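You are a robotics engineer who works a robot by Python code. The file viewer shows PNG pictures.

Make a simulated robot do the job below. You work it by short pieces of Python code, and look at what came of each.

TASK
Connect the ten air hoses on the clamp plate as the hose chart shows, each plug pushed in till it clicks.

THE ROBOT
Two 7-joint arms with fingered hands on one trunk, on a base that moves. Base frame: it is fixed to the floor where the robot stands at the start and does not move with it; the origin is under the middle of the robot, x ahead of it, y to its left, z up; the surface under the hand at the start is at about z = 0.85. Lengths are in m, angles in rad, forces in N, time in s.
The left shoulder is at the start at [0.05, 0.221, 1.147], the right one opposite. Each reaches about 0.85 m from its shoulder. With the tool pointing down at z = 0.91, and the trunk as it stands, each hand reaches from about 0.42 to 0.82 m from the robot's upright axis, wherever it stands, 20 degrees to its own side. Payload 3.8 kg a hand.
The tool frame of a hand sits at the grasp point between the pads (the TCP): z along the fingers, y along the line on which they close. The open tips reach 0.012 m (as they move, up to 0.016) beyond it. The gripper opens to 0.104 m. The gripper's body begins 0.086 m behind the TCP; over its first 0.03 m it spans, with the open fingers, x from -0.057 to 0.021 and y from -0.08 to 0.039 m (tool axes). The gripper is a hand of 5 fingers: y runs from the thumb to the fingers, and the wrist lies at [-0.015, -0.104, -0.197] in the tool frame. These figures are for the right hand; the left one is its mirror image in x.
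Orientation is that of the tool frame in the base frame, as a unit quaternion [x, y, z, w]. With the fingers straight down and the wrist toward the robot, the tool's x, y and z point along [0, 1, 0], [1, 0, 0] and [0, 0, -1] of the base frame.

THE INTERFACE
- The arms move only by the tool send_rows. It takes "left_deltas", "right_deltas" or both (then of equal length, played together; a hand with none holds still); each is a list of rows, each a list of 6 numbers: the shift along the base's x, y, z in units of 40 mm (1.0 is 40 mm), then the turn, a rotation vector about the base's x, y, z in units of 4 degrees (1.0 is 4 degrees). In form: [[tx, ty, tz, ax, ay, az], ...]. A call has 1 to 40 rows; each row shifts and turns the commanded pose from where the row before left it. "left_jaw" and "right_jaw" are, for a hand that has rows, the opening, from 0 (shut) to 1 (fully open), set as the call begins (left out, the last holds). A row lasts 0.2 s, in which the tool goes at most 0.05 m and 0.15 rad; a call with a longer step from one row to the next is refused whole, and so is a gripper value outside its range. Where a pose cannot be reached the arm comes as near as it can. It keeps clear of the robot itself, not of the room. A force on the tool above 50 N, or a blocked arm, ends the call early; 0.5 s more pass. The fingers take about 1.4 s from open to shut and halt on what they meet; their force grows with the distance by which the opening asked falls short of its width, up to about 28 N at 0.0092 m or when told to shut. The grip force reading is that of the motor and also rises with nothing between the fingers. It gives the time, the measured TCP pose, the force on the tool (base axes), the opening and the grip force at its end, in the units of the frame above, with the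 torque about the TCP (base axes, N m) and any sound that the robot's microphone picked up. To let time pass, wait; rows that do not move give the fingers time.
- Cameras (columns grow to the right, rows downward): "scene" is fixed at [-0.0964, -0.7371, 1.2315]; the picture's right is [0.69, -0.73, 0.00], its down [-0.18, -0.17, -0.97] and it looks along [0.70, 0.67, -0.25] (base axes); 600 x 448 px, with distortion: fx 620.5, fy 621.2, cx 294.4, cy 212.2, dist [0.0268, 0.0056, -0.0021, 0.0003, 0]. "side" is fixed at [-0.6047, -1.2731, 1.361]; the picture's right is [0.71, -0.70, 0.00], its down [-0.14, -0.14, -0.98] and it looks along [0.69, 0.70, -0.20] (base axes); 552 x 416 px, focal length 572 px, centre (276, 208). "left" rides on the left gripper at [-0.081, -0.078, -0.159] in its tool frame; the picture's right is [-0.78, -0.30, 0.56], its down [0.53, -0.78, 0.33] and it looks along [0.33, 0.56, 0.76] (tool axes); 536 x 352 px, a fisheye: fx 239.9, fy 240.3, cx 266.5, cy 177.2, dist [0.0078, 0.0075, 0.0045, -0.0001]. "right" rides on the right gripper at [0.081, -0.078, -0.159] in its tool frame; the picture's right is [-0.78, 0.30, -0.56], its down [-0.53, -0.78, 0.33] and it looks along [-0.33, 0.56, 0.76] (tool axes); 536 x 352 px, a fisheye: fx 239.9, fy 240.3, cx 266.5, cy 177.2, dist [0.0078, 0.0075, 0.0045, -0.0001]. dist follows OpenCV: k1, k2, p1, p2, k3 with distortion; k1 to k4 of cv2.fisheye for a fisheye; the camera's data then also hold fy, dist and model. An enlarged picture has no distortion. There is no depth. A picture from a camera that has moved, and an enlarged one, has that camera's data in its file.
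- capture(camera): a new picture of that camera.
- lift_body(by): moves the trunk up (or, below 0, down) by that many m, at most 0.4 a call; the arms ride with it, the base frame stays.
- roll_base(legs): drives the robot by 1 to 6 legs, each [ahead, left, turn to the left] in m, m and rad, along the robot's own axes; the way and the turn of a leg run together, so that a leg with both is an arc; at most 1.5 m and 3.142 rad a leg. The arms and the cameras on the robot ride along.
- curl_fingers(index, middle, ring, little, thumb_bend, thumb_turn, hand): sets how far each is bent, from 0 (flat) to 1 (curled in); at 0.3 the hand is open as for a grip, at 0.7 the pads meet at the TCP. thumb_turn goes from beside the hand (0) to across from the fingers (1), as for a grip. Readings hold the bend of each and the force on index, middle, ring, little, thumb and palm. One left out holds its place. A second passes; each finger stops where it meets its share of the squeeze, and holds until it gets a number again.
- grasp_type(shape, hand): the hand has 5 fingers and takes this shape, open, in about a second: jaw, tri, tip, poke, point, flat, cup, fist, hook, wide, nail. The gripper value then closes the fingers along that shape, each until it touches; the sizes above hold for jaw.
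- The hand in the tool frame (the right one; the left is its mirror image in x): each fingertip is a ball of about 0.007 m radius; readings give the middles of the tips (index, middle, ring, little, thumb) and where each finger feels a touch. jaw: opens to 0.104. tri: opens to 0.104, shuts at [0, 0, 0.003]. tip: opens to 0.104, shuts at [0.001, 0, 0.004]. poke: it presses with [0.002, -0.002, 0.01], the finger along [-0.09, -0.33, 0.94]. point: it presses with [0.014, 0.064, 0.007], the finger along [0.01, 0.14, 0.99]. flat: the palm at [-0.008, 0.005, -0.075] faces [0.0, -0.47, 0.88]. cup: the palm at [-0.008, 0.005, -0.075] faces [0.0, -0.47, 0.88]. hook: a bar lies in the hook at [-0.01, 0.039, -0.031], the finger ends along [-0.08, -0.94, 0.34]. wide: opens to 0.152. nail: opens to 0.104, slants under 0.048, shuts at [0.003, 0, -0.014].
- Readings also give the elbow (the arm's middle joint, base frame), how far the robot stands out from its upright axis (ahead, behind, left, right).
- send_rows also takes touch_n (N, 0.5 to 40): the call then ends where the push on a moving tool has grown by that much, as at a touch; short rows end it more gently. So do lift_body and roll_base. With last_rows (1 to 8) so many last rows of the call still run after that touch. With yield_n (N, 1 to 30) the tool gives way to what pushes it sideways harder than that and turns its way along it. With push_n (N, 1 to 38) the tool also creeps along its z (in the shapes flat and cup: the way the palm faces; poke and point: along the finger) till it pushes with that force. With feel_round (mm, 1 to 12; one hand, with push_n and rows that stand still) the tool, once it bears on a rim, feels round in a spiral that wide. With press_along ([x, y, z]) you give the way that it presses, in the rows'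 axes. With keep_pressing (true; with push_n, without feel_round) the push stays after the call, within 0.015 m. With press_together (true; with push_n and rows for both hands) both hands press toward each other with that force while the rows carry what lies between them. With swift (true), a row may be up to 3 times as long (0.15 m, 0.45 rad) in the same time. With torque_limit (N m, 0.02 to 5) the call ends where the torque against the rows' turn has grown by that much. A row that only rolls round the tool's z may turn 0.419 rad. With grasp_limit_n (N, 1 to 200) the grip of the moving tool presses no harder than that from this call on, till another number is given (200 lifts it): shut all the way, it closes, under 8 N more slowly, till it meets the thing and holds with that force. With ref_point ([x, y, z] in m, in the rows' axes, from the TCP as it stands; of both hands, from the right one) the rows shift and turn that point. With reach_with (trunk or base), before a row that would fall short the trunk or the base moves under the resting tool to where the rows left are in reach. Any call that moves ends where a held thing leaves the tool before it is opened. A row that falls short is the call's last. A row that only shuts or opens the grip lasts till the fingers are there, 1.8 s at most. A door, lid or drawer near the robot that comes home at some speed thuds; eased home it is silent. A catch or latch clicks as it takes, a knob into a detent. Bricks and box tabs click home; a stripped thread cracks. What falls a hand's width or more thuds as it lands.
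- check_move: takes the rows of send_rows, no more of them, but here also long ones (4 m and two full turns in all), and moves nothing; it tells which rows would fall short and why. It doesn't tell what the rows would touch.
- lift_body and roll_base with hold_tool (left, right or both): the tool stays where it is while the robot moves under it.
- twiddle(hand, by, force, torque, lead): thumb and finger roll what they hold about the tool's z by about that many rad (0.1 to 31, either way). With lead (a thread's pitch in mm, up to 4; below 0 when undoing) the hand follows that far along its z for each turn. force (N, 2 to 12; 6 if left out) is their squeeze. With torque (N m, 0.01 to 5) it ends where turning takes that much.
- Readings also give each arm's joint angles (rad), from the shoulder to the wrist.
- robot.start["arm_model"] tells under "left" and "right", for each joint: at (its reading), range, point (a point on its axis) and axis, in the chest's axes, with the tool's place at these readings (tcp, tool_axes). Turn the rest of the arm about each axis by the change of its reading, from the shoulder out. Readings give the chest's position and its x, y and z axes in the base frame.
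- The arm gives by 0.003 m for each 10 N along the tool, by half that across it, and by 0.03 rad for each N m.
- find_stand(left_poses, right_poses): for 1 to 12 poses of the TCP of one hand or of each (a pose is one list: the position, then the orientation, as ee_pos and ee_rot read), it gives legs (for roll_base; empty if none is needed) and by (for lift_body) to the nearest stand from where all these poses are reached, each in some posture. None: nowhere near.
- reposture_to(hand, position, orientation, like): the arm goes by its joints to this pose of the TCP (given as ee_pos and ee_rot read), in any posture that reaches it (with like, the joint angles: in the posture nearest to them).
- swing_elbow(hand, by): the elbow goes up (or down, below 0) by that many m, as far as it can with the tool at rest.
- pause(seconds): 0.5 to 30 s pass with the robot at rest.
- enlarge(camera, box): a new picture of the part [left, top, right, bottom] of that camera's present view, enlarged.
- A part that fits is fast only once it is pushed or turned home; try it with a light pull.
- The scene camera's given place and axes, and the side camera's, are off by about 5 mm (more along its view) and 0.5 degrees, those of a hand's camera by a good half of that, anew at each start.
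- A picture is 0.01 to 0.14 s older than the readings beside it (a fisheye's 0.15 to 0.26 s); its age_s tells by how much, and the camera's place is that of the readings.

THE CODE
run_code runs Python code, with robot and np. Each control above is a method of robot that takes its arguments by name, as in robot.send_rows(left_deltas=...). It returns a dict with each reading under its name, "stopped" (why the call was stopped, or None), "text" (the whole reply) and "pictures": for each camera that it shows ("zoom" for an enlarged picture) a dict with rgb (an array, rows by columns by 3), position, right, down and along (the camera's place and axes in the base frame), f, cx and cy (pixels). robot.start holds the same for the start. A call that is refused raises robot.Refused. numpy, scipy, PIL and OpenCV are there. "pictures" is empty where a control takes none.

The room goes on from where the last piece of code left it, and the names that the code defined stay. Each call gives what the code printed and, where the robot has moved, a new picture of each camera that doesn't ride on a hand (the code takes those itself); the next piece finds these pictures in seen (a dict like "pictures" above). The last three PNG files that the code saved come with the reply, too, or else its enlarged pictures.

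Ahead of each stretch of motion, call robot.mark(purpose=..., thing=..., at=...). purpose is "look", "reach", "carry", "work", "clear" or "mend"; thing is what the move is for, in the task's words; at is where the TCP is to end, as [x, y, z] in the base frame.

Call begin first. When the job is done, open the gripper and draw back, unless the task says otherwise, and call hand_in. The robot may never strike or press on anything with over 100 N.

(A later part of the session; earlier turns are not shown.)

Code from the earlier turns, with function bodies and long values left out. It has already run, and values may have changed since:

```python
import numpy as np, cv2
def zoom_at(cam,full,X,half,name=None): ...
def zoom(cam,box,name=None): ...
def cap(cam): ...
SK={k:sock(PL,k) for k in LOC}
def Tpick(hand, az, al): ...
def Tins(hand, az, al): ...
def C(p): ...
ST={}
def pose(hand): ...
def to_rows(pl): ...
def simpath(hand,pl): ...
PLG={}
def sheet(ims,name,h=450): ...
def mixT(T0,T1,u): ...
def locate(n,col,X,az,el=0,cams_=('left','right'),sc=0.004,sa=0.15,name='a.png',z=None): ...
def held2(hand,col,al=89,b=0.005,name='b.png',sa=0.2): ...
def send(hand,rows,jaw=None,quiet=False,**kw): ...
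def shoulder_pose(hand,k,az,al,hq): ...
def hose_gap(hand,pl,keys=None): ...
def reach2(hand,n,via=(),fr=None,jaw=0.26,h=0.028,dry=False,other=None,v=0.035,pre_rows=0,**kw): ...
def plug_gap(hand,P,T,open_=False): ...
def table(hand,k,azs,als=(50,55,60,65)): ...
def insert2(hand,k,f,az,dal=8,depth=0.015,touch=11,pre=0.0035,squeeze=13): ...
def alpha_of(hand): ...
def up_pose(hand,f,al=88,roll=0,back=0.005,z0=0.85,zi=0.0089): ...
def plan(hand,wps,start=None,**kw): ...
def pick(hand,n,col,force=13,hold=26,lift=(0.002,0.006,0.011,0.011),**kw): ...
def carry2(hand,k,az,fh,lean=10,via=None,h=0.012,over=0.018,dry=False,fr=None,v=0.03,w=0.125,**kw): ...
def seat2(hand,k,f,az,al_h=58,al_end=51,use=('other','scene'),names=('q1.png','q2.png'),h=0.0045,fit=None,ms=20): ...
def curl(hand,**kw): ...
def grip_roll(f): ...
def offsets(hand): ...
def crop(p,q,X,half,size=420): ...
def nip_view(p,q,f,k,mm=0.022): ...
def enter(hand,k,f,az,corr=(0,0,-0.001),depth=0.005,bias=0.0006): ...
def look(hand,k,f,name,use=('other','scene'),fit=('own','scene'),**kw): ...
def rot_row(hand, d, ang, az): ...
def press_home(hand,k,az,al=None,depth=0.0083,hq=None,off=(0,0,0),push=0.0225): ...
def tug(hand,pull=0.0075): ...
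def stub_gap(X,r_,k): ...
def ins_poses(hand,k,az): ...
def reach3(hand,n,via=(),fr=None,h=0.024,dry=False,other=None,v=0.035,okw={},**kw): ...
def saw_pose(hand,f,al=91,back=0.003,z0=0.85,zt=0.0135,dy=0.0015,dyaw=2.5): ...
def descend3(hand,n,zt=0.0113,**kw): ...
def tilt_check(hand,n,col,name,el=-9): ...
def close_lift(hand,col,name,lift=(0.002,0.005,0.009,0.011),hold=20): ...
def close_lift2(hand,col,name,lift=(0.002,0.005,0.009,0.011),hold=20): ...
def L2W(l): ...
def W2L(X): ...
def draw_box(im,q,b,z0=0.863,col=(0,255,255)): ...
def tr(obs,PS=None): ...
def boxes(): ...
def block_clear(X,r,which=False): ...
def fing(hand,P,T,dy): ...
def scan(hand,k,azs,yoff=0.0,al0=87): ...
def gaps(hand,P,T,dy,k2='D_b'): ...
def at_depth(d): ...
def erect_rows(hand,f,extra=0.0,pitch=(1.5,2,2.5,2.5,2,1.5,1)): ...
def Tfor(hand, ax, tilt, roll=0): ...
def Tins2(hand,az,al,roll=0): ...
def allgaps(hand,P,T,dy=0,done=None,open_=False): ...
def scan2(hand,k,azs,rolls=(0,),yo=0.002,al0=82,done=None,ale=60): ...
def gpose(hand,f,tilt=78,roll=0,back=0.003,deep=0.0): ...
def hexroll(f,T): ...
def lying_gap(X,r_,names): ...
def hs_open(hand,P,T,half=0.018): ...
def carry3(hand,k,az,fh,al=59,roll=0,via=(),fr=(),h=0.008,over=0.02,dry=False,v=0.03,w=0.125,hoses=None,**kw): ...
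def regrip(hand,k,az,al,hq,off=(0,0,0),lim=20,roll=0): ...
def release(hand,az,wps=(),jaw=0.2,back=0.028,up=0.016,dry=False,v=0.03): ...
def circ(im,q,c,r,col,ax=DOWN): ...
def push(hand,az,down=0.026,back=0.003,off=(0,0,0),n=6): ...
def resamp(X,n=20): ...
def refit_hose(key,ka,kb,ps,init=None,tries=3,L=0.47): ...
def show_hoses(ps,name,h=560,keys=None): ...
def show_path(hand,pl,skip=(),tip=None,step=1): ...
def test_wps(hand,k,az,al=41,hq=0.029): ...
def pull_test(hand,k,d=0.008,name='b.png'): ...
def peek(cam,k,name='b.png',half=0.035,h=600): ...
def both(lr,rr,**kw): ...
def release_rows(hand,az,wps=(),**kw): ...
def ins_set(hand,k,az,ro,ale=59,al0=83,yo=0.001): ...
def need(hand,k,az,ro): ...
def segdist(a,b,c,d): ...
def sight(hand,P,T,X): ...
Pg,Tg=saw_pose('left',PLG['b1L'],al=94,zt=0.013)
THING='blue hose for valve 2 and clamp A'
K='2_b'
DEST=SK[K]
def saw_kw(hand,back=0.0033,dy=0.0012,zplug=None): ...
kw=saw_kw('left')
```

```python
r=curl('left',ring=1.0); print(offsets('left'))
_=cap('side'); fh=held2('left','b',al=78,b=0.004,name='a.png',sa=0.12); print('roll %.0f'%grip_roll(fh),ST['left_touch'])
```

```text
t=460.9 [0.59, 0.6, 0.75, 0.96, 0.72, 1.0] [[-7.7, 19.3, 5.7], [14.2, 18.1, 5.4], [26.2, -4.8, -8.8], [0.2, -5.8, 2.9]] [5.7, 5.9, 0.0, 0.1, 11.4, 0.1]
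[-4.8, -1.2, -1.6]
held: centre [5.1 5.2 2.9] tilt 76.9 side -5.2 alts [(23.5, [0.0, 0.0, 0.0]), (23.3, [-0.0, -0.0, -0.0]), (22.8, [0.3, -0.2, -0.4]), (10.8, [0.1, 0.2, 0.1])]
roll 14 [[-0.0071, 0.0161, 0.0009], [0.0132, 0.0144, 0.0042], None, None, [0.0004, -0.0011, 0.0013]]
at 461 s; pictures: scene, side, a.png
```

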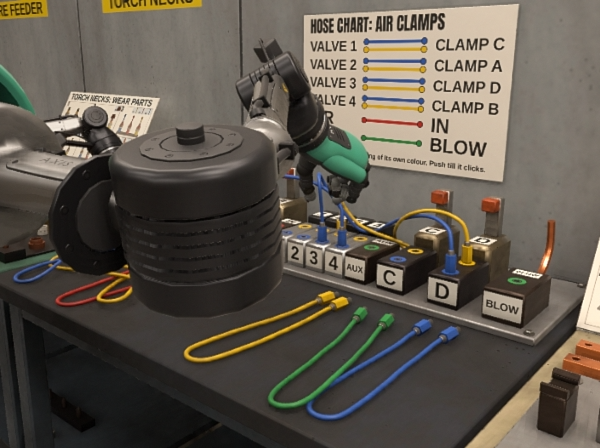

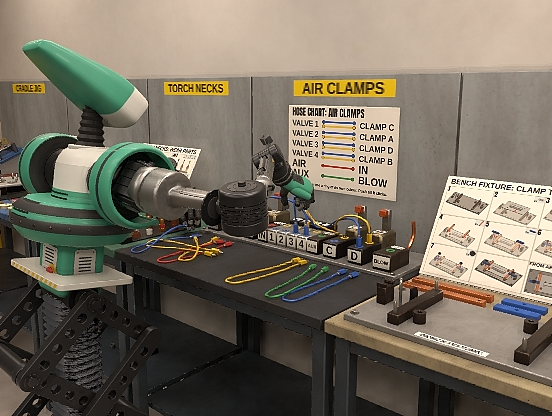

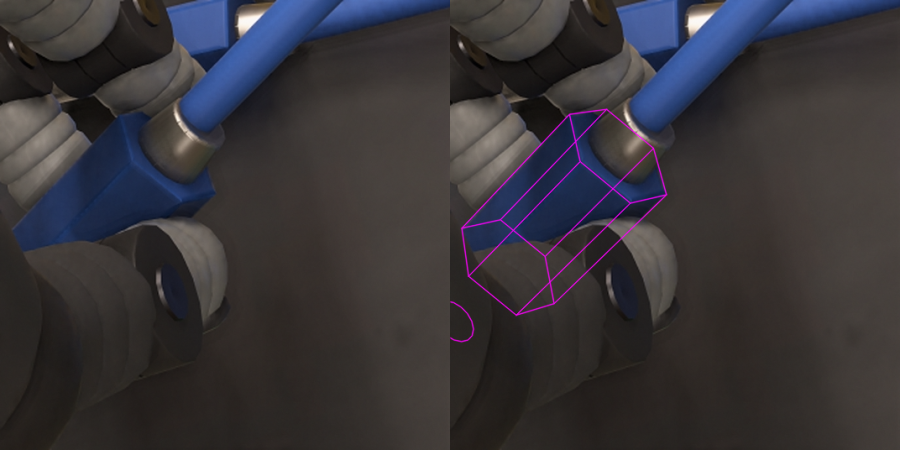

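```python
P,T=pose('left'); T2=Tpick('left',9,96); P2=P+[0,0,-0.0225]+0.0035*T[:,1]
robot.mark(purpose='mend',thing=THING,at=list(map(float,P2)))
r=send('left',to_rows(plan('left',[(P2,T2)],v=0.012,w=0.05)),grasp_limit_n=200)
r=curl('left',index=0.615,middle=0.615,thumb_bend=0.62,thumb_turn=1.0,ring=0.733)
_=cap('side'); f=locate('b1L','b',PLG['b1L']['c'],PLG['b1L']['az'],cams_=('left',),sc=0.004,sa=0.15,name='a.png',z=0.0006)
```

```text
t=462.1 ee_pos=[0.5562, 0.3339, 0.8677] wrist_force=[-0.1, -0.5, -0.6] finger forces=[6.2, 4.3, 0.0, 0.1, 10.5, 0.0] tips [[-7.5, 19.7, 6.3], [13.0, 17.7, 5.4], [-1.6, -5.2, 2.7]] 
t=463.4 [0.61, 0.61, 0.73, 0.96, 0.62, 1.0] [[-6.2, 18.6, 4.5], [11.5, 18.4, 3.4], [27.1, 0.4, -5.5], [0.6, -18.9, 3.2]] [0.0, 0.0, 0.0, 0.0, 0.0, 0.0]
b1L [0.5594 0.332  0.8579] az 17.7 el -2.6 roll 3 cost -52.0 
[(52.0, [0.0, 0.0, 0.0]), (51.6, [0.0, -0.1, -0.1]), (51.4, [-0.0, 0.1, 0.1]), (4.0, [0.2, -0.2, 0.5])]
at 463 s; pictures: scene, side, a.png
```

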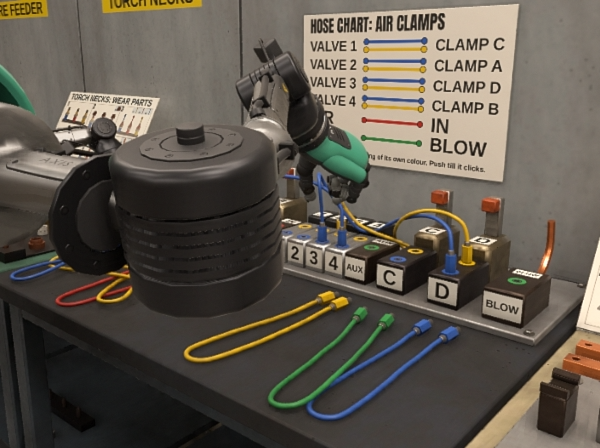

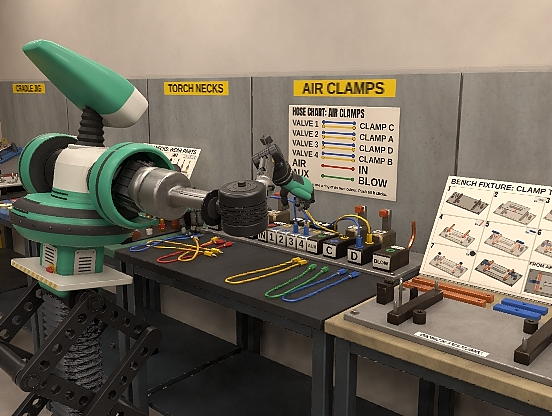

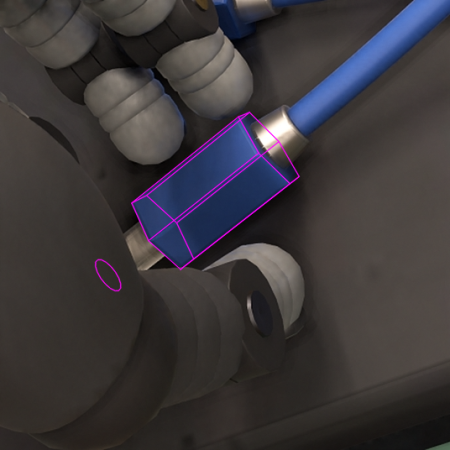

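```python
def saw_kw(hand,back=0.0033,dy=0.0012,zt=13.3):
    tp=np.array(ST[hand+'_fingertips'])*1000; xr,yr,zr=abs(tp[2,0]),tp[2,1],tp[2,2]
    al=90+np.degrees(np.arcsin((zt-zr-15.4)/xr)); dyaw=np.degrees((yr-(dy*1000-0.5))/xr)
    return dict(al=float(al),zt=zt/1000,back=back,dy=dy,dyaw=float(dyaw))
kw=saw_kw('left',dy=0.0018,back=0.002); print(kw)
Pg,Tg=saw_pose('left',PLG['b1L'],**kw); P,T=pose('left'); print(np.round((Pg-P)*1000,1))
robot.mark(purpose='mend',thing=THING,at=list(map(float,Pg)))
r=send('left',to_rows(plan('left',[(Pg+[0,0,0.005],mixT(T,Tg,0.85)),(Pg,Tg,0.004)],v=0.01,w=0.06)),grasp_limit_n=13); print(r.get('left_touch'),ST['left_fingertips'][2])
f=tilt_check('left','b1L','b','a.png'); print(np.degrees(np.arccos(f['ax']@pose('left')[1][:,2])))
```

```text
{'al': 97.20739342492405, 'zt': 0.013300000000000001, 'back': 0.002, 'dy': 0.0018, 'dyaw': -1.9028118657481214}
[ 1.3 -1.6 -4.9]
t=464.9 ee_pos=[0.5577, 0.3353, 0.8631] wrist_force=[0.2, 0.0, 3.5] finger forces=[0.0, 0.5, 3.0, 0.0, 0.0, 0.1] tips [[-6.2, 18.6, 4.5], [11.1, 17.5, 3.8], [0.6, -18.9, 3.2]] 
[None, [0.016, 0.0159, 0.0127], [0.0232, 0.0, 0.001], None, None] [0.0262, -0.0012, -0.0049]
tmp [0.5605 0.3327 0.8595] az 16.7 el -14.2 roll -2 cost -54.3 
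[(54.3, [0.0, 0.0, 0.0]), (54.1, [-0.0, -0.0, 0.0]), (53.3, [-0.1, 0.0, 0.1]), (1.3, [-0.0, 0.2, 0.3])]
in tool [2.4 3.3 3.3]
82.8278606424925
at 465 s; pictures: scene, side, a.png
```

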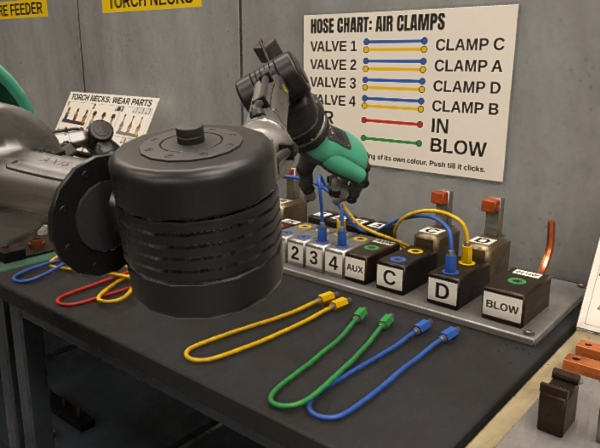

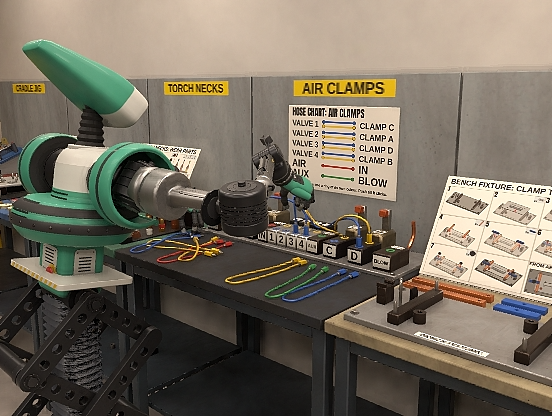

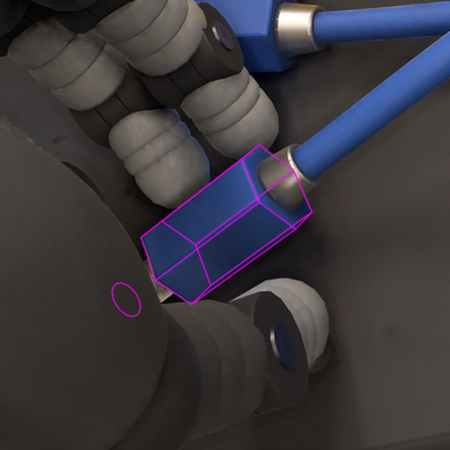

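```python
P,T=pose('left'); d=0.0013*T[:,1]+[0,0,0.0015]
r=send('left',[[*map(float,d/0.04),0,0,0]]); print(ST['left_finger forces'])
f=tilt_check('left','b1L','b','a.png'); print(np.degrees(np.arccos(f['ax']@pose('left')[1][:,2])))
r=curl('left',index=0.72,middle=0.72,thumb_bend=0.69,thumb_turn=1.0); print(offsets('left'),ST['left_touch'])
```

```text
t=466.1 ee_pos=[0.5569, 0.3331, 0.8647] wrist_force=[0.6, 0.6, 2.1] finger forces=[0.0, 1.2, 0.6, 0.1, 0.1, 0.0] tips [[-6.2, 18.6, 4.5], [11.5, 18.9, 3.4], [0.6, -18.9, 3.2]] 
[0.0, 1.2, 0.6, 0.1, 0.1, 0.0]
tmp [0.5594 0.3326 0.8592] az 13.8 el -7.4 roll 1 cost -51.1 
[(51.1, [0.0, 0.0, 0.0]), (51.0, [0.0, -0.0, -0.1]), (50.9, [0.0, -0.1, -0.1]), (49.5, [0.0, -0.1, -0.3])]
in tool [3.  1.2 5.2]
89.74213182228766
t=467.9 [0.61, 0.62, 0.73, 0.96, 0.69, 1.0] [[-6.4, 16.1, 6.0], [11.7, 16.4, 5.2], [26.8, 2.1, -6.5], [0.5, -11.8, 4.2]] [3.9, 3.2, 2.1, 0.1, 6.9, 0.0]
[-0.4, 0.0, 1.5] [[-0.0056, 0.0112, 0.0056], [0.0119, 0.0113, 0.0052], [0.0265, 0.0027, 0.0004], None, [0.0013, -0.0056, 0.0057]]
at 468 s; pictures: scene, side, a.png
```

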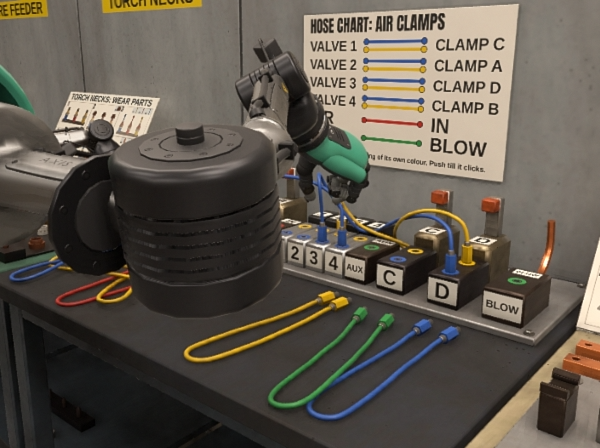

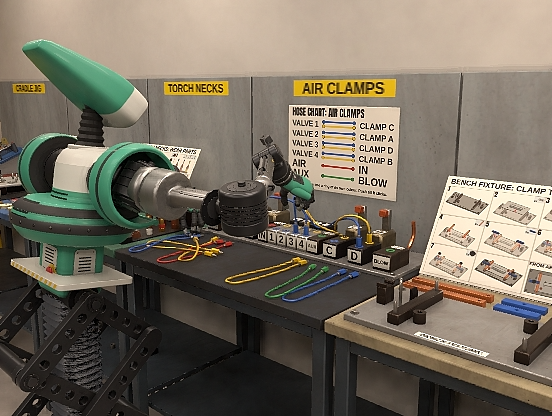

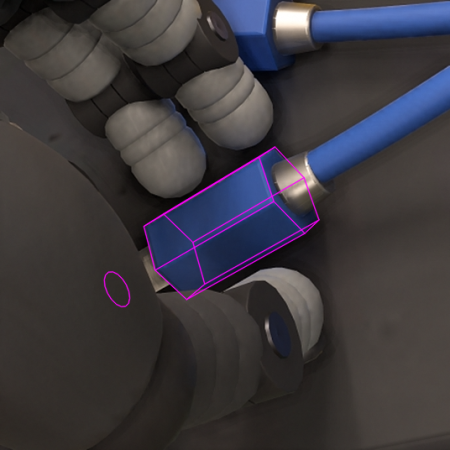

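```python
robot.mark(purpose='carry',thing=THING,at=list(map(float,DEST+[0,0,0.035])))
r=send('left',[[0,0,d_/0.04,0,0,0] for d_ in (0.002,0.006,0.01)],grasp_limit_n=20); print(offsets('left'))
r=curl('left',thumb_bend=0.73,ring=1.0); print(offsets('left'))
_=cap('side'); fh=held2('left','b',al=86,b=0.003,name='a.png',sa=0.12); print('roll %.0f'%grip_roll(fh),ST['left_touch'])
```

```text
t=468.9 ee_pos=[0.558, 0.3325, 0.8824] wrist_force=[-0.5, 1.2, 0.2] finger forces=[5.2, 4.3, 0.1, 0.0, 9.9, 0.1] tips [[-6.8, 18.1, 5.8], [12.4, 17.7, 5.3], [-1.0, -8.8, 2.5]] 
[1.7, 1.2, 3.5]
t=469.9 [0.56, 0.58, 0.82, 0.96, 0.73, 1.0] [[-6.8, 22.3, 6.6], [12.5, 21.7, 6.1], [23.7, -19.9, -22.4], [-1.4, -2.5, 0.9]] [8.4, 6.6, 0.0, 0.0, 14.9, 0.0]
[-0.2, 0.0, 2.4]
held: centre [3.3 8.6 7.2] tilt 95.0 side -2.9 alts [(17.8, [0.0, 0.0, 0.0]), (16.9, [0.0, 0.1, -0.1]), (16.7, [0.0, -0.0, -0.1]), (15.8, [0.0, 0.0, -0.1])]
roll 28 [[-0.0076, 0.0184, 0.0064], [0.0127, 0.0167, 0.0061], None, None, [-0.0001, 0.0027, 0.0033]]
at 470 s; pictures: scene, side, a.png
```

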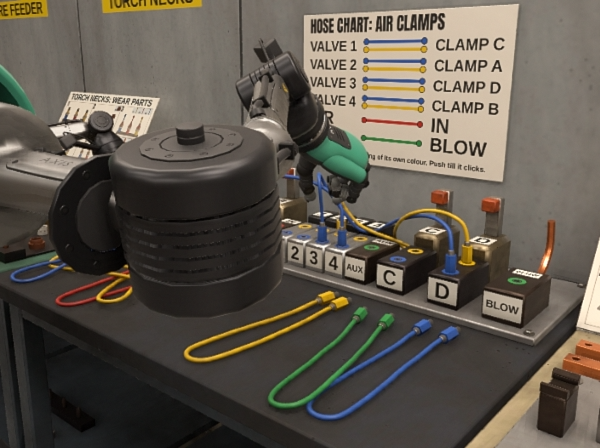

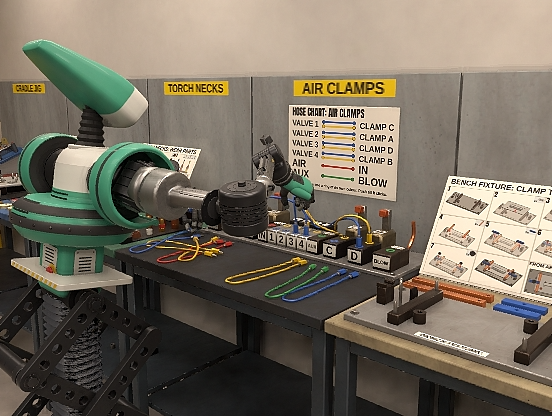

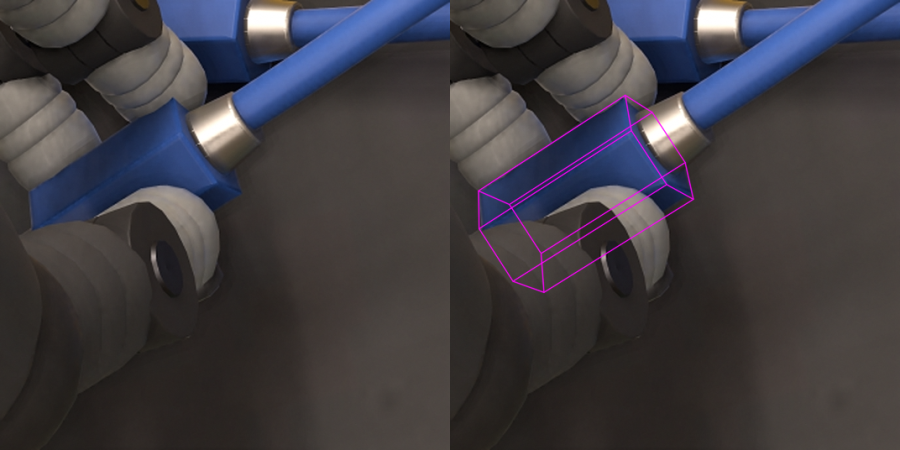

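```python
r=curl('left',ring=0.712); print(offsets('left'))
_=cap('side'); fh=held2('left','b',al=86,b=0.003,name='a.png',sa=0.15); print('roll %.0f'%grip_roll(fh),ST['left_touch'])
```

```text
t=471.2 [0.66, 0.66, 0.71, 0.96, 0.73, 1.0] [[-6.1, 11.5, 4.5], [12.3, 14.7, 3.8], [27.2, 4.9, -2.5], [-1.6, -2.1, 1.0]] [0.1, 0.0, 0.0, 0.0, 0.0, 0.1]
[1.9, 2.3, 2.3]
held: centre [ 0.8  0.4 17.7] tilt 96.4 side -3.0 alts [(11.0, [0.0, 0.0, 0.0]), (10.1, [-0.3, 0.3, 1.6]), (4.6, [-1.2, 3.5, 9.7]), (-0.3, [-2.0, 4.2, 11.6])]
roll 2 [[-0.0076, 0.0184, 0.0064], [0.0127, 0.0167, 0.0061], None, None, [-0.0001, 0.0027, 0.0033]]
at 471 s; pictures: scene, side, a.png
```

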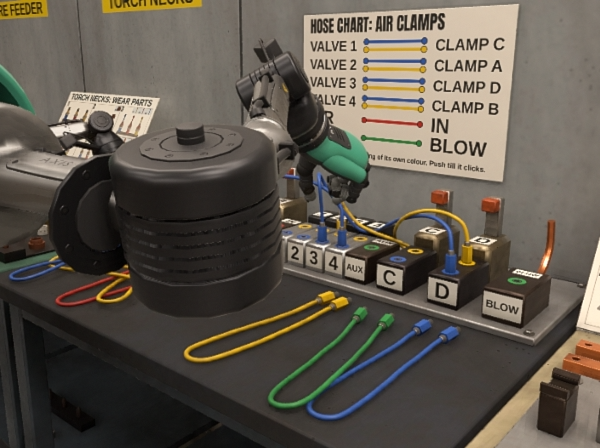

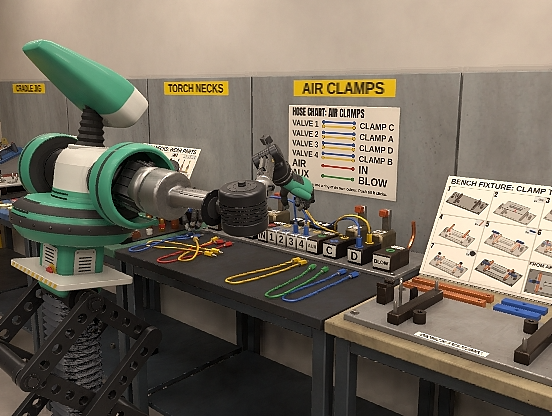

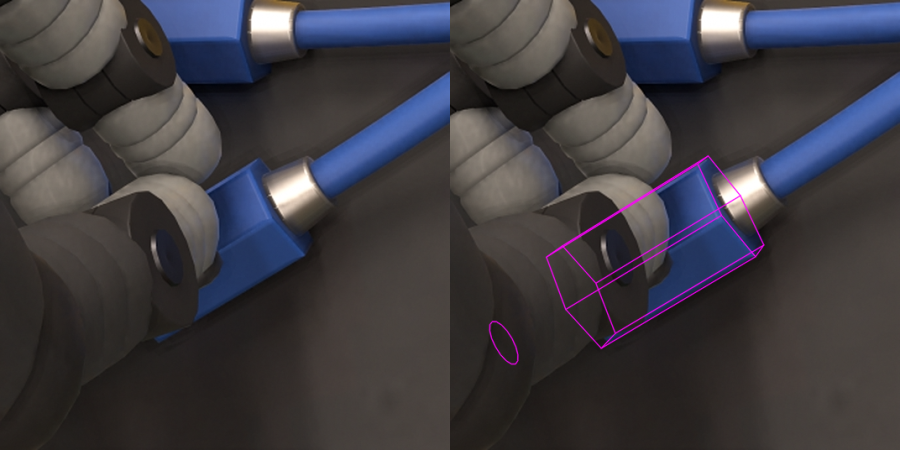

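```python
robot.mark(purpose='mend',thing=THING,at=[0.557,0.334,0.864])
r=curl('left',index=0.62,middle=0.62,thumb_bend=0.62,thumb_turn=1.0,ring=0.729)
_=cap('side'); f=locate('b1L','b',PLG['b1L']['c'],PLG['b1L']['az'],cams_=('left',),sc=0.005,sa=0.2,name='a.png',z=0.0005)
def saw_kw(hand,back=0.003,dy=0.0008,zt=13.8,rc=15.9):
    tp=np.array(ST[hand+'_fingertips'])*1000; xr,yr,zr=abs(tp[2,0]),tp[2,1],tp[2,2]
    al=90+np.degrees(np.arcsin((zt-zr-rc)/xr)); dyaw=np.degrees((yr-(dy*1000-0.5))/xr)
    return dict(al=float(al),zt=zt/1000,back=back,dy=dy,dyaw=float(dyaw))
print(saw_kw('left'))
```

```text
t=472.1 [0.63, 0.62, 0.72, 0.96, 0.63, 1.0] [[-6.3, 17.0, 3.5], [10.8, 16.2, 4.3], [26.7, 2.8, -3.0], [-0.2, -19.2, 2.9]] [0.0, 0.0, 0.1, 0.0, 0.0, 0.0]
b1L [0.5592 0.3297 0.8577] az 17.5 el -1.7 roll 62 cost -43.8 
[(43.8, [0.0, 0.0, 0.0]), (43.5, [0.0, 0.0, 0.0]), (43.4, [-0.0, 0.0, 0.0]), (21.1, [-0.2, 0.3, -0.1])]
{'al': 91.93168433150277, 'zt': 0.013800000000000002, 'back': 0.003, 'dy': 0.0008, 'dyaw': 5.364773362648157}
at 472 s; pictures: scene, side, a.png
```

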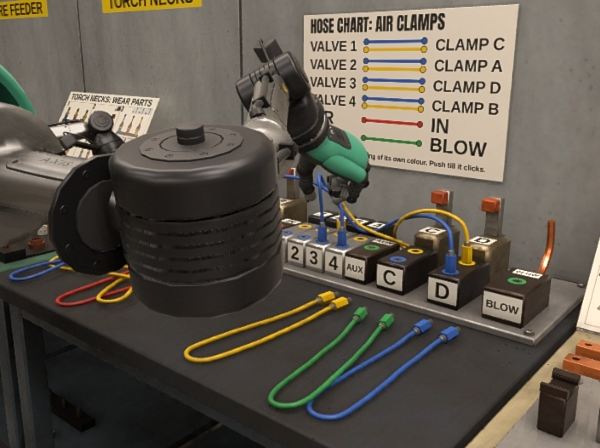

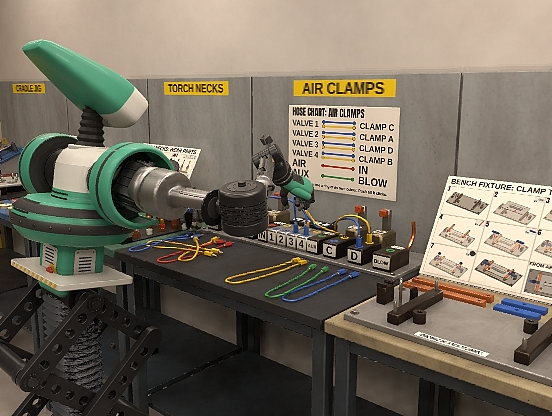

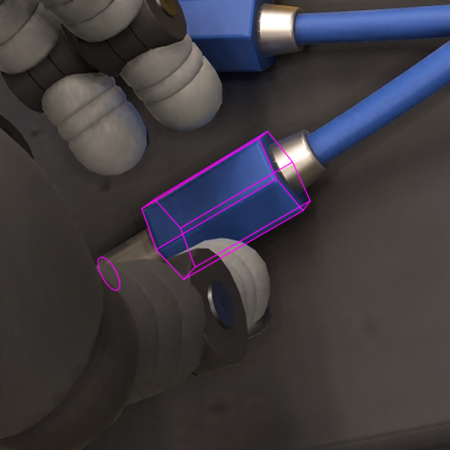

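```python
f=PLG['b1L']; Pg,Tg=saw_pose('left',f,al=93,zt=0.0172,back=0.002,dy=0.0042,dyaw=-3); yt=Tg[:,1]*[1,1,0]
robot.mark(purpose='mend',thing=THING,at=list(map(float,Pg-0.009*yt)))
r=send('left',to_rows(plan('left',[(Pg+[0,0,0.005],Tg),(Pg,Tg,0.006),(Pg-0.0095*yt,Tg,0.005)],v=0.01,w=0.06,blend=0.003)))
_=cap('side'); f=locate('b1L','b',f['c']-0.007*yt,f['az'],cams_=('left',),sc=0.004,sa=0.2,name='a.png',z=0.0005)
P,T=pose('left'); print(np.round(T.T@(f['c']-P)*1000,1))
```

```text
t=473.8 ee_pos=[0.5535, 0.3419, 0.8678] wrist_force=[0.4, 0.1, -0.7] finger forces=[0.2, 0.0, 0.1, 0.1, 0.0, 0.1] tips [[-6.3, 17.0, 3.5], [10.8, 16.2, 4.3], [-0.2, -19.2, 2.9]] 
b1L [0.5551 0.3392 0.8573] az 21.2 el -0.3 roll -1 cost -52.4 
[(52.4, [0.0, 0.0, 0.0]), (52.3, [-0.0, -0.1, -0.1]), (52.0, [-0.0, -0.1, -0.1]), (6.6, [-0.0, -0.3, -0.3])]
[ 1.4  3.  10.5]
at 474 s; pictures: scene, side, a.png
```

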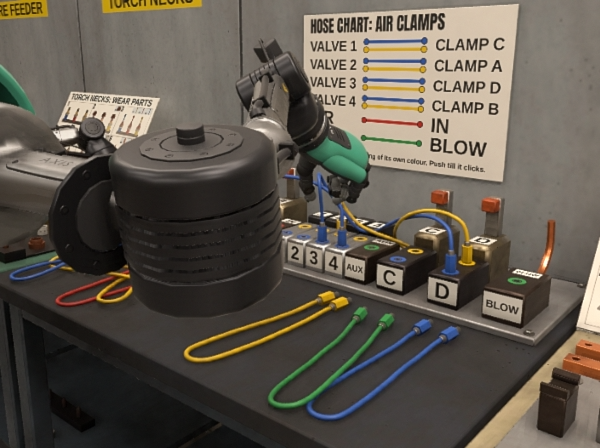

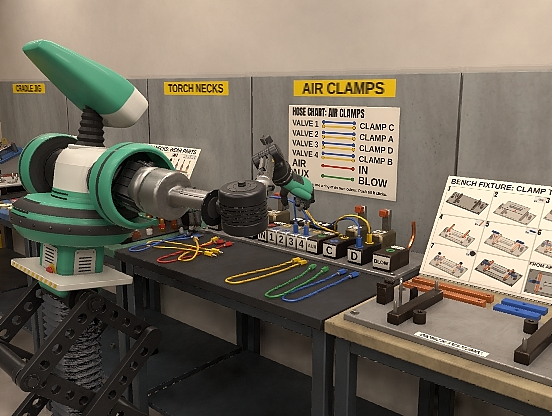

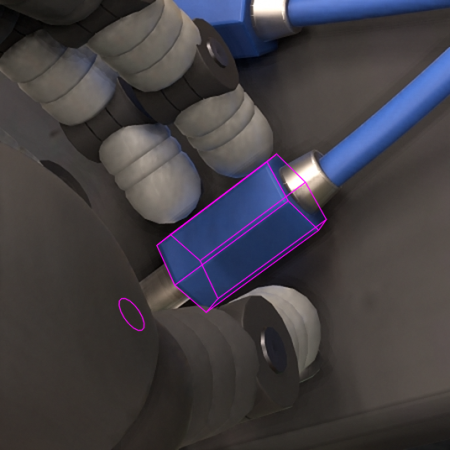

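```python
kw=saw_kw('left',dy=0.0005,zt=13.9,rc=15.6); kw['dyaw']=min(kw['dyaw'],4.0); print(kw)
Pg,Tg=saw_pose('left',PLG['b1L'],**kw); P,T=pose('left')
robot.mark(purpose='mend',thing=THING,at=list(map(float,Pg)))
r=send('left',to_rows(plan('left',[(Pg+[0,0,0.0042],Tg),(Pg,Tg,0.004)],v=0.01,w=0.07,blend=0.002)),grasp_limit_n=13); print(r.get('left_touch'),ST['left_fingertips'][2])
f=tilt_check('left','b1L','b','a.png'); print(np.degrees(np.arccos(f['ax']@pose('left')[1][:,2])))
```

```text
{'al': 92.79078554446376, 'zt': 0.013900000000000001, 'back': 0.003, 'dy': 0.0005, 'dyaw': 4.0}
t=475.5 ee_pos=[0.5524, 0.3389, 0.8648] wrist_force=[0.3, -0.1, 3.0] finger forces=[0.0, 0.0, 3.0, 0.0, 0.0, 0.1] tips [[-6.3, 17.0, 3.5], [10.8, 16.2, 4.3], [-0.2, -19.2, 2.9]] 
[None, None, [0.0221, 0.0001, 0.003], None, None] [0.027, 0.0007, -0.0035]
tmp [0.5557 0.3394 0.8587] az 22.2 el -9.7 roll -1 cost -53.7 
[(53.7, [0.0, 0.0, 0.0]), (53.4, [0.0, -0.0, -0.0]), (53.3, [-0.0, 0.0, -0.0]), (52.6, [0.2, -0.3, -0.4])]
in tool [3.6 1.  5.9]
83.32994619458397
at 476 s; pictures: scene, side, a.png
```

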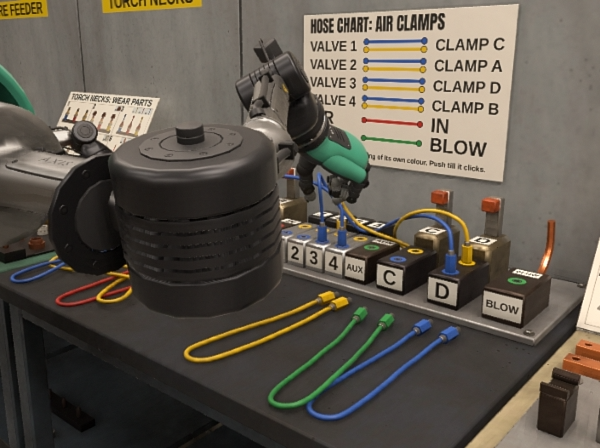

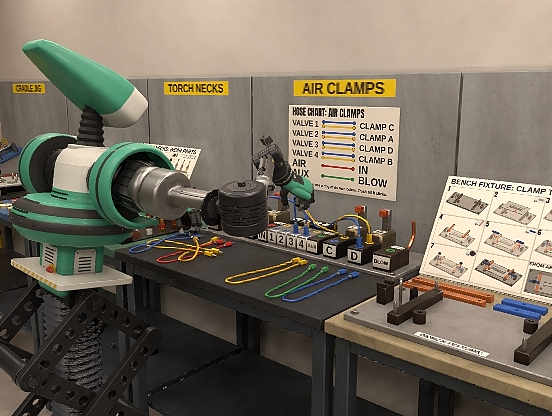

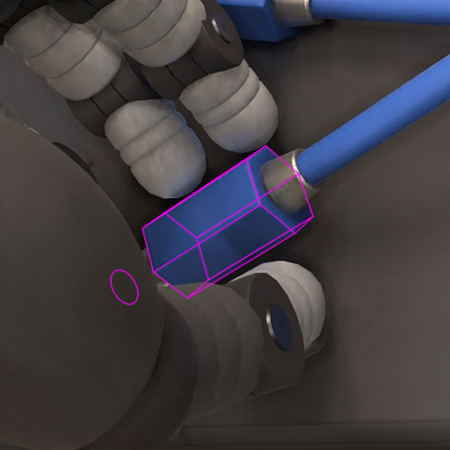

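```python
r=send('left',[[0,0,-0.0012/0.04,0,0,0]],grasp_limit_n=14)
r=curl('left',index=0.72,middle=0.72,thumb_bend=0.70,thumb_turn=1.0); print(offsets('left'),ST['left_touch'])
_=cap('side'); fh=held2('left','b',al=84,b=0.003,name='a.png',sa=0.12); print('roll %.0f'%grip_roll(fh))
```

```text
t=476.3 ee_pos=[0.5525, 0.3393, 0.8645] wrist_force=[-0.6, 0.3, 4.1] finger forces=[0.1, 0.4, 3.8, 0.1, 0.0, 0.0] tips [[-6.3, 17.0, 3.5], [10.9, 17.5, 3.4], [-0.2, -19.2, 2.9]] 
t=477.4 [0.63, 0.62, 0.72, 0.96, 0.71, 1.0] [[-6.3, 14.1, 5.2], [12.6, 17.0, 5.1], [27.4, 2.8, -2.5], [0.6, -10.6, 3.7]] [3.4, 5.9, 3.6, 0.0, 8.0, 0.0]
[-3.1, -0.5, -2.3] [[-0.0063, 0.0106, 0.0021], [0.0125, 0.0123, 0.0046], [0.023, 0.0032, 0.0027], None, [0.0006, -0.0055, 0.0014]]
held: centre [4.3 3.9 5.1] tilt 78.7 side 3.4 alts [(35.5, [0.0, 0.0, 0.0]), (35.1, [-0.0, -0.0, 0.1]), (35.0, [-0.1, -0.0, 0.0]), (34.8, [-0.1, 0.0, 0.1])]
roll -1
at 477 s; pictures: scene, side, a.png
```

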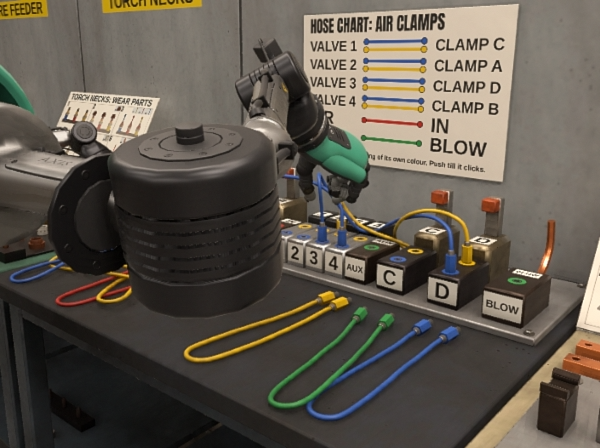

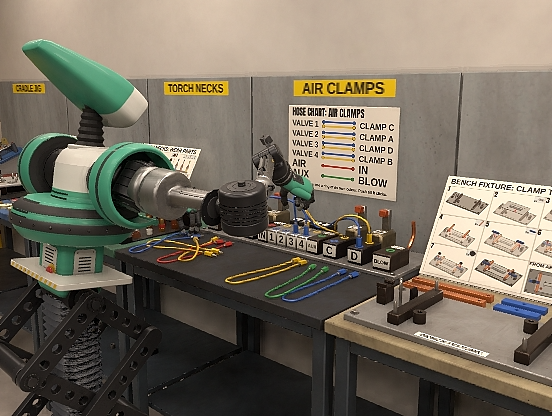

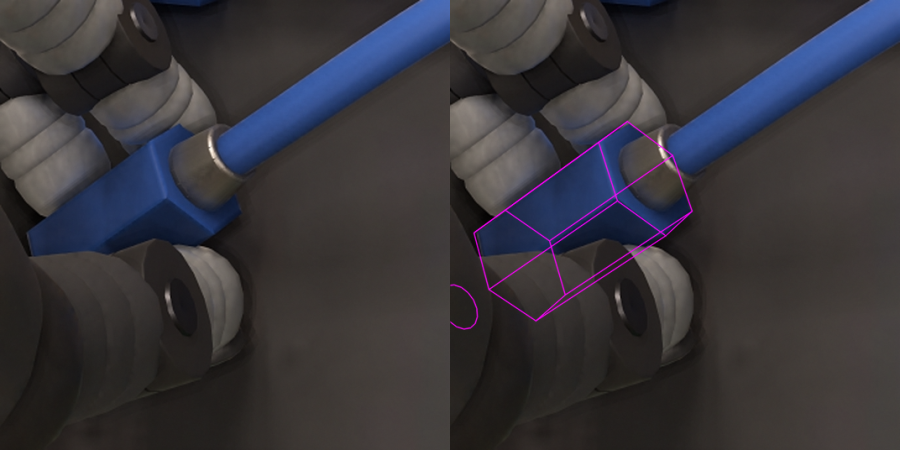

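```python
r=curl('left',ring=1.0); print(offsets('left'))
robot.mark(purpose='carry',thing=THING,at=list(map(float,DEST+[0,0,0.035])))
r=send('left',[[0,0,d_/0.04,0,0,0] for d_ in (0.002,0.006,0.01)]); print(offsets('left'))
_=cap('side'); fh=held2('left','b',al=82,b=0.003,name='a.png',sa=0.12); print('roll %.0f'%grip_roll(fh),ST['left_touch'],ST['left_bend'])
```

```text
t=478.3 [0.64, 0.65, 0.75, 0.96, 0.69, 1.0] [[-6.6, 12.8, 5.6], [12.7, 13.7, 3.9], [25.7, -4.1, -7.0], [0.3, -10.8, 4.0]] [7.0, 4.5, 0.0, 0.0, 8.5, 0.0]
[-1.5, -0.3, -3.2]
t=479.3 ee_pos=[0.552, 0.3372, 0.8787] wrist_force=[-0.1, -1.1, 0.0] finger forces=[3.7, 4.5, 0.0, 0.0, 8.6, 0.0] tips [[-6.6, 12.8, 5.6], [12.7, 13.7, 3.9], [0.4, -10.4, 2.7]] 
[-5.1, 0.1, -0.7]
held: centre [3.6 1.6 0.6] tilt 80.1 side -0.8 alts [(27.4, [0.0, 0.0, 0.0]), (26.7, [0.0, -0.0, 0.1]), (26.3, [-0.0, 0.0, 0.2]), (26.3, [0.1, -0.2, -0.4])]
roll 13 [[-0.0061, 0.0104, 0.0005], [0.0123, 0.0092, 0.004], None, None, [0.0007, -0.0063, 0.002]] [0.64, 0.64, 0.75, 0.96, 0.69, 1.0]
at 479 s; pictures: scene, side, a.png
```

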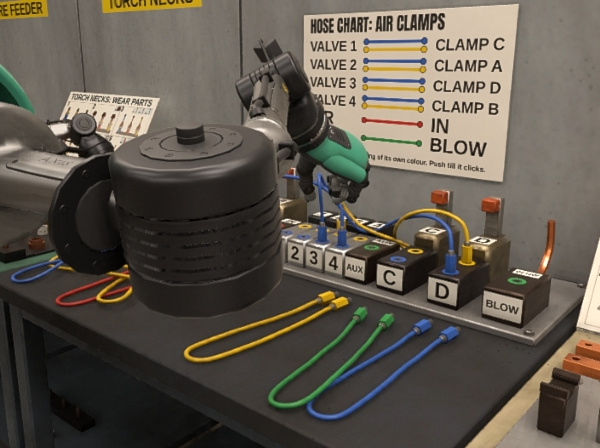

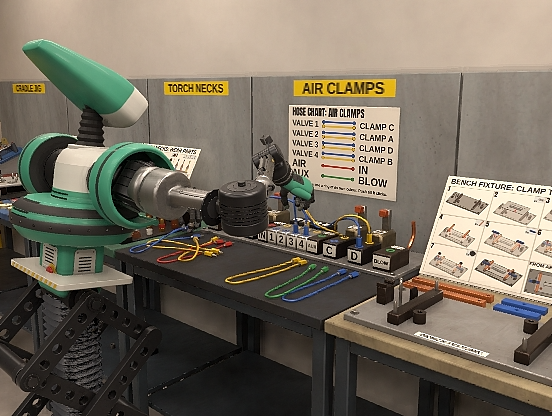

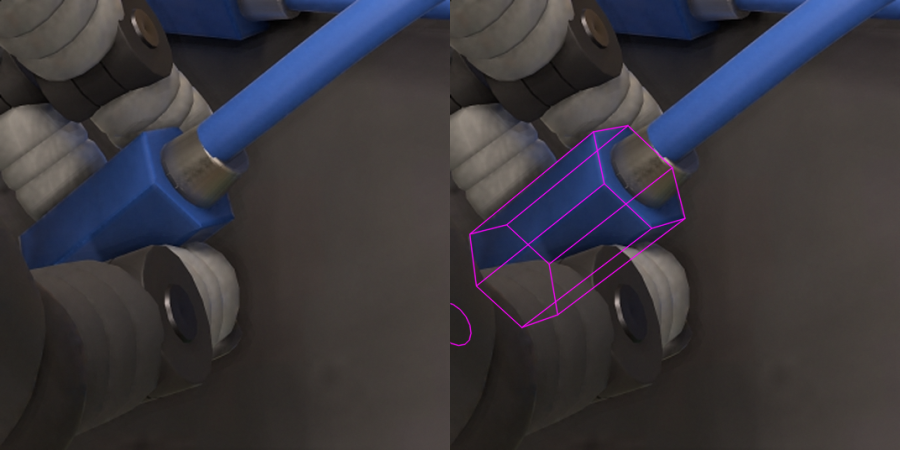

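```python
r=send('left',[[0,0,0.008/0.04,0,0,0]]*4,jaw=0.0,grasp_limit_n=20); print(offsets('left'))
_=cap('side'); fh=held2('left','b',al=82,b=0.003,name='a.png',sa=0.15); print('roll %.0f'%grip_roll(fh),ST['left_touch'],ST['left_bend'])
```

```text
t=480.6 ee_pos=[0.5518, 0.3379, 0.9115] wrist_force=[-0.9, -0.8, -1.5] finger forces=[1.6, 0.1, 0.4, 0.1, 1.6, 0.0] tips [[-8.7, 6.3, 2.5], [8.7, 8.5, 2.2], [0.0, -1.4, 0.3]] 
[-21.9, None, -19.4]
held: centre [ 1.5  4.9 -2.5] tilt 89.6 side 14.6 alts [(0.1, [0.0, 0.0, 0.0]), (0.1, [-0.3, 0.1, 0.7]), (-1.6, [-0.1, 0.2, 0.6]), (-1.6, [-0.4, 0.4, 1.1])]
roll 5 [[-0.0103, 0.0113, -0.0194], None, [0.0286, 0.0126, -0.0299], None, [-0.0023, -0.0042, -0.0191]] [0.7, 0.7, 0.99, 1.0, 0.73, 1.0]
at 481 s; pictures: scene, side, a.png
```

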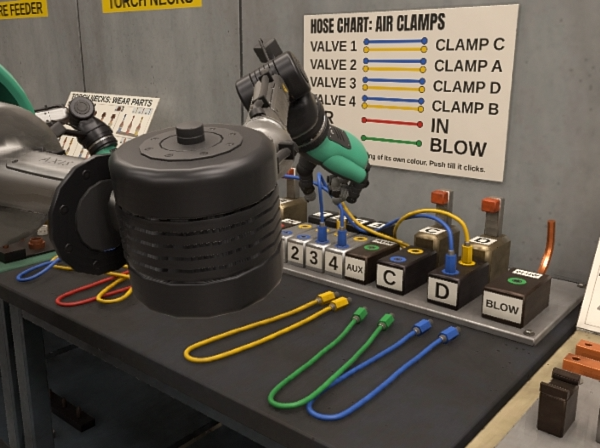

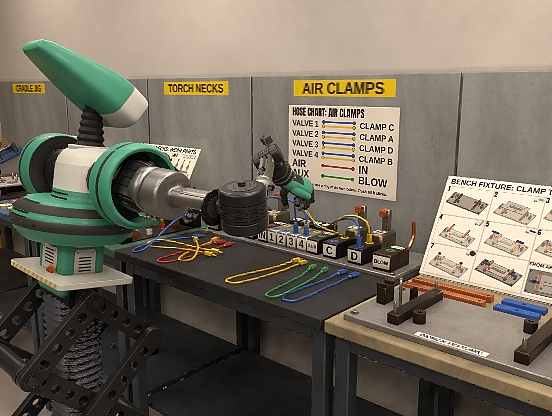

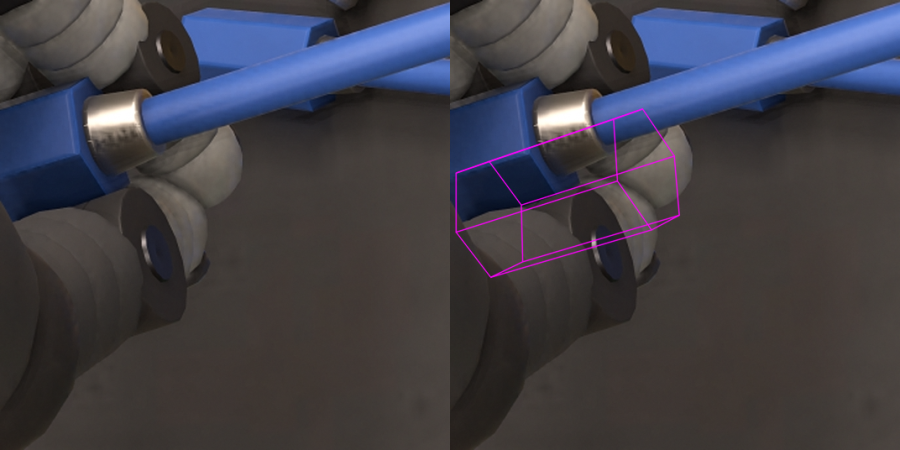

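```python
P,T=pose('left'); X=P+T@np.array([0.005,0.005,-0.02])
a=zoom('left',[200,130,340,270]); b=zoom_at('right',C(cap('right')),X,22); c=zoom_at('side',C(cap('side')),X,22)
sheet([a,b,c],'a.png',520)
for Pz,al,az in(([0.47,0.335,1.10],115,15),([0.50,0.335,1.24],125,20),([0.52,0.335,1.24],125,35),([0.52,0.335,1.24],130,50)):
    pl=plan('left',[(np.array(Pz),Tpick('left',az,al))]); o=simpath('left',pl); print(Pz,al,az,round(max(x[1] for x in o),4),np.round(o[-1][0],2),np.round(o[-1][-1][3],2))
```

```text
[0.47, 0.335, 1.1] 115 15 0.0001 [ 1.45  0.97 -0.8   1.38  2.11 -1.91 -0.53] [0.25 0.51 1.12]
[0.5, 0.335, 1.24] 125 20 0.0002 [ 2.35  0.67 -2.06  0.73  2.86 -2.01 -0.66] [0.27 0.45 1.28]
[0.52, 0.335, 1.24] 125 35 0.0001 [ 1.9   0.74 -0.94  0.84  2.1  -2.01 -0.22] [0.29 0.46 1.21]
[0.52, 0.335, 1.24] 130 50 0.0001 [ 1.74  0.86 -0.76  1.08  2.05 -1.86  0.08] [0.27 0.49 1.17]
at 481 s; pictures: a.png
```

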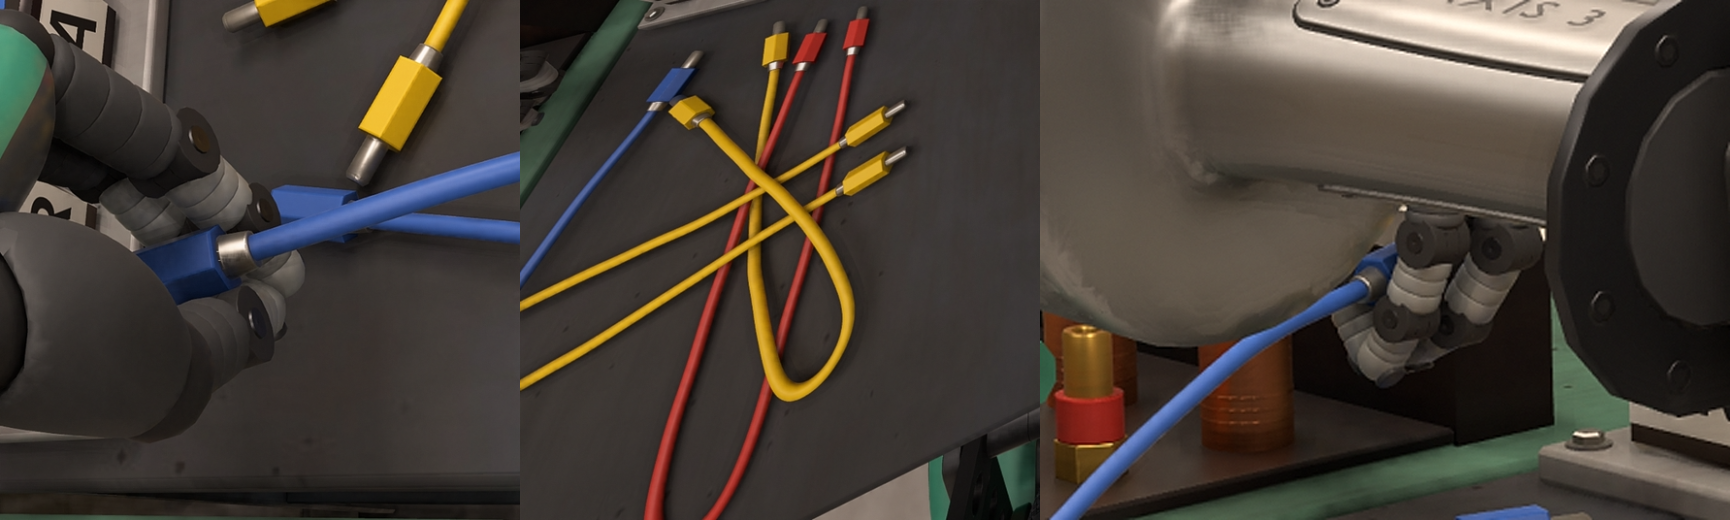

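```python
P,T=pose('left'); W1=(np.array([0.535,0.345,1.00]),Tpick('left',25,104)); W2=(np.array([0.50,0.35,1.12]),Tpick('left',30,118))
robot.mark(purpose='carry',thing=THING,at=list(map(float,W2[0])))
r=send('left',to_rows(plan('left',[W1,W2],v=0.022,w=0.08)))
_=cap('side'); S1=cap('scene'); D1=cap('side'); pl_=cap('left'); a=zoom('side',[110,140,250,270]); b=zoom('scene',[0,130,220,330])
sheet([pl_,a,b],'b.png',480)
```

```text
t=484.0 ee_pos=[0.4999, 0.3515, 1.1223] wrist_force=[-0.4, -0.2, -0.5] finger forces=[2.5, 0.0, 0.0, 0.0, 3.2, 0.1] tips [[-8.7, 6.3, 2.5], [8.5, 6.5, 0.4], [-0.4, 0.6, 0.3]]
at 484 s; pictures: scene, side
```

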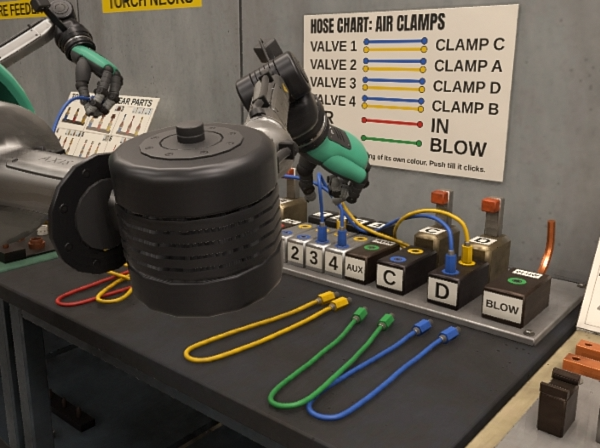

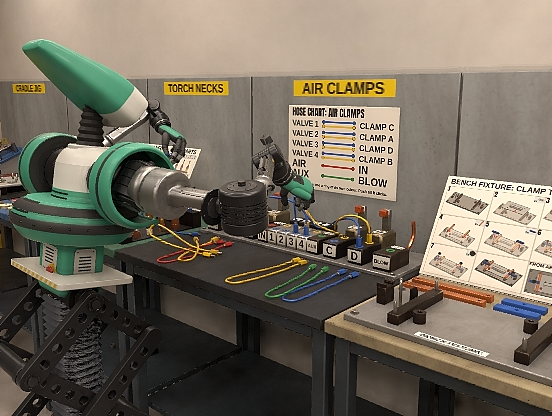

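```python
pl_=cap('left'); pr_=cap('right'); a=zoom('side',[110,140,250,270])
sheet([pl_,a],'b.png',640); sheet([pr_],'c.png',500)
```

```text
at 484 s; pictures: b.png, c.png
```

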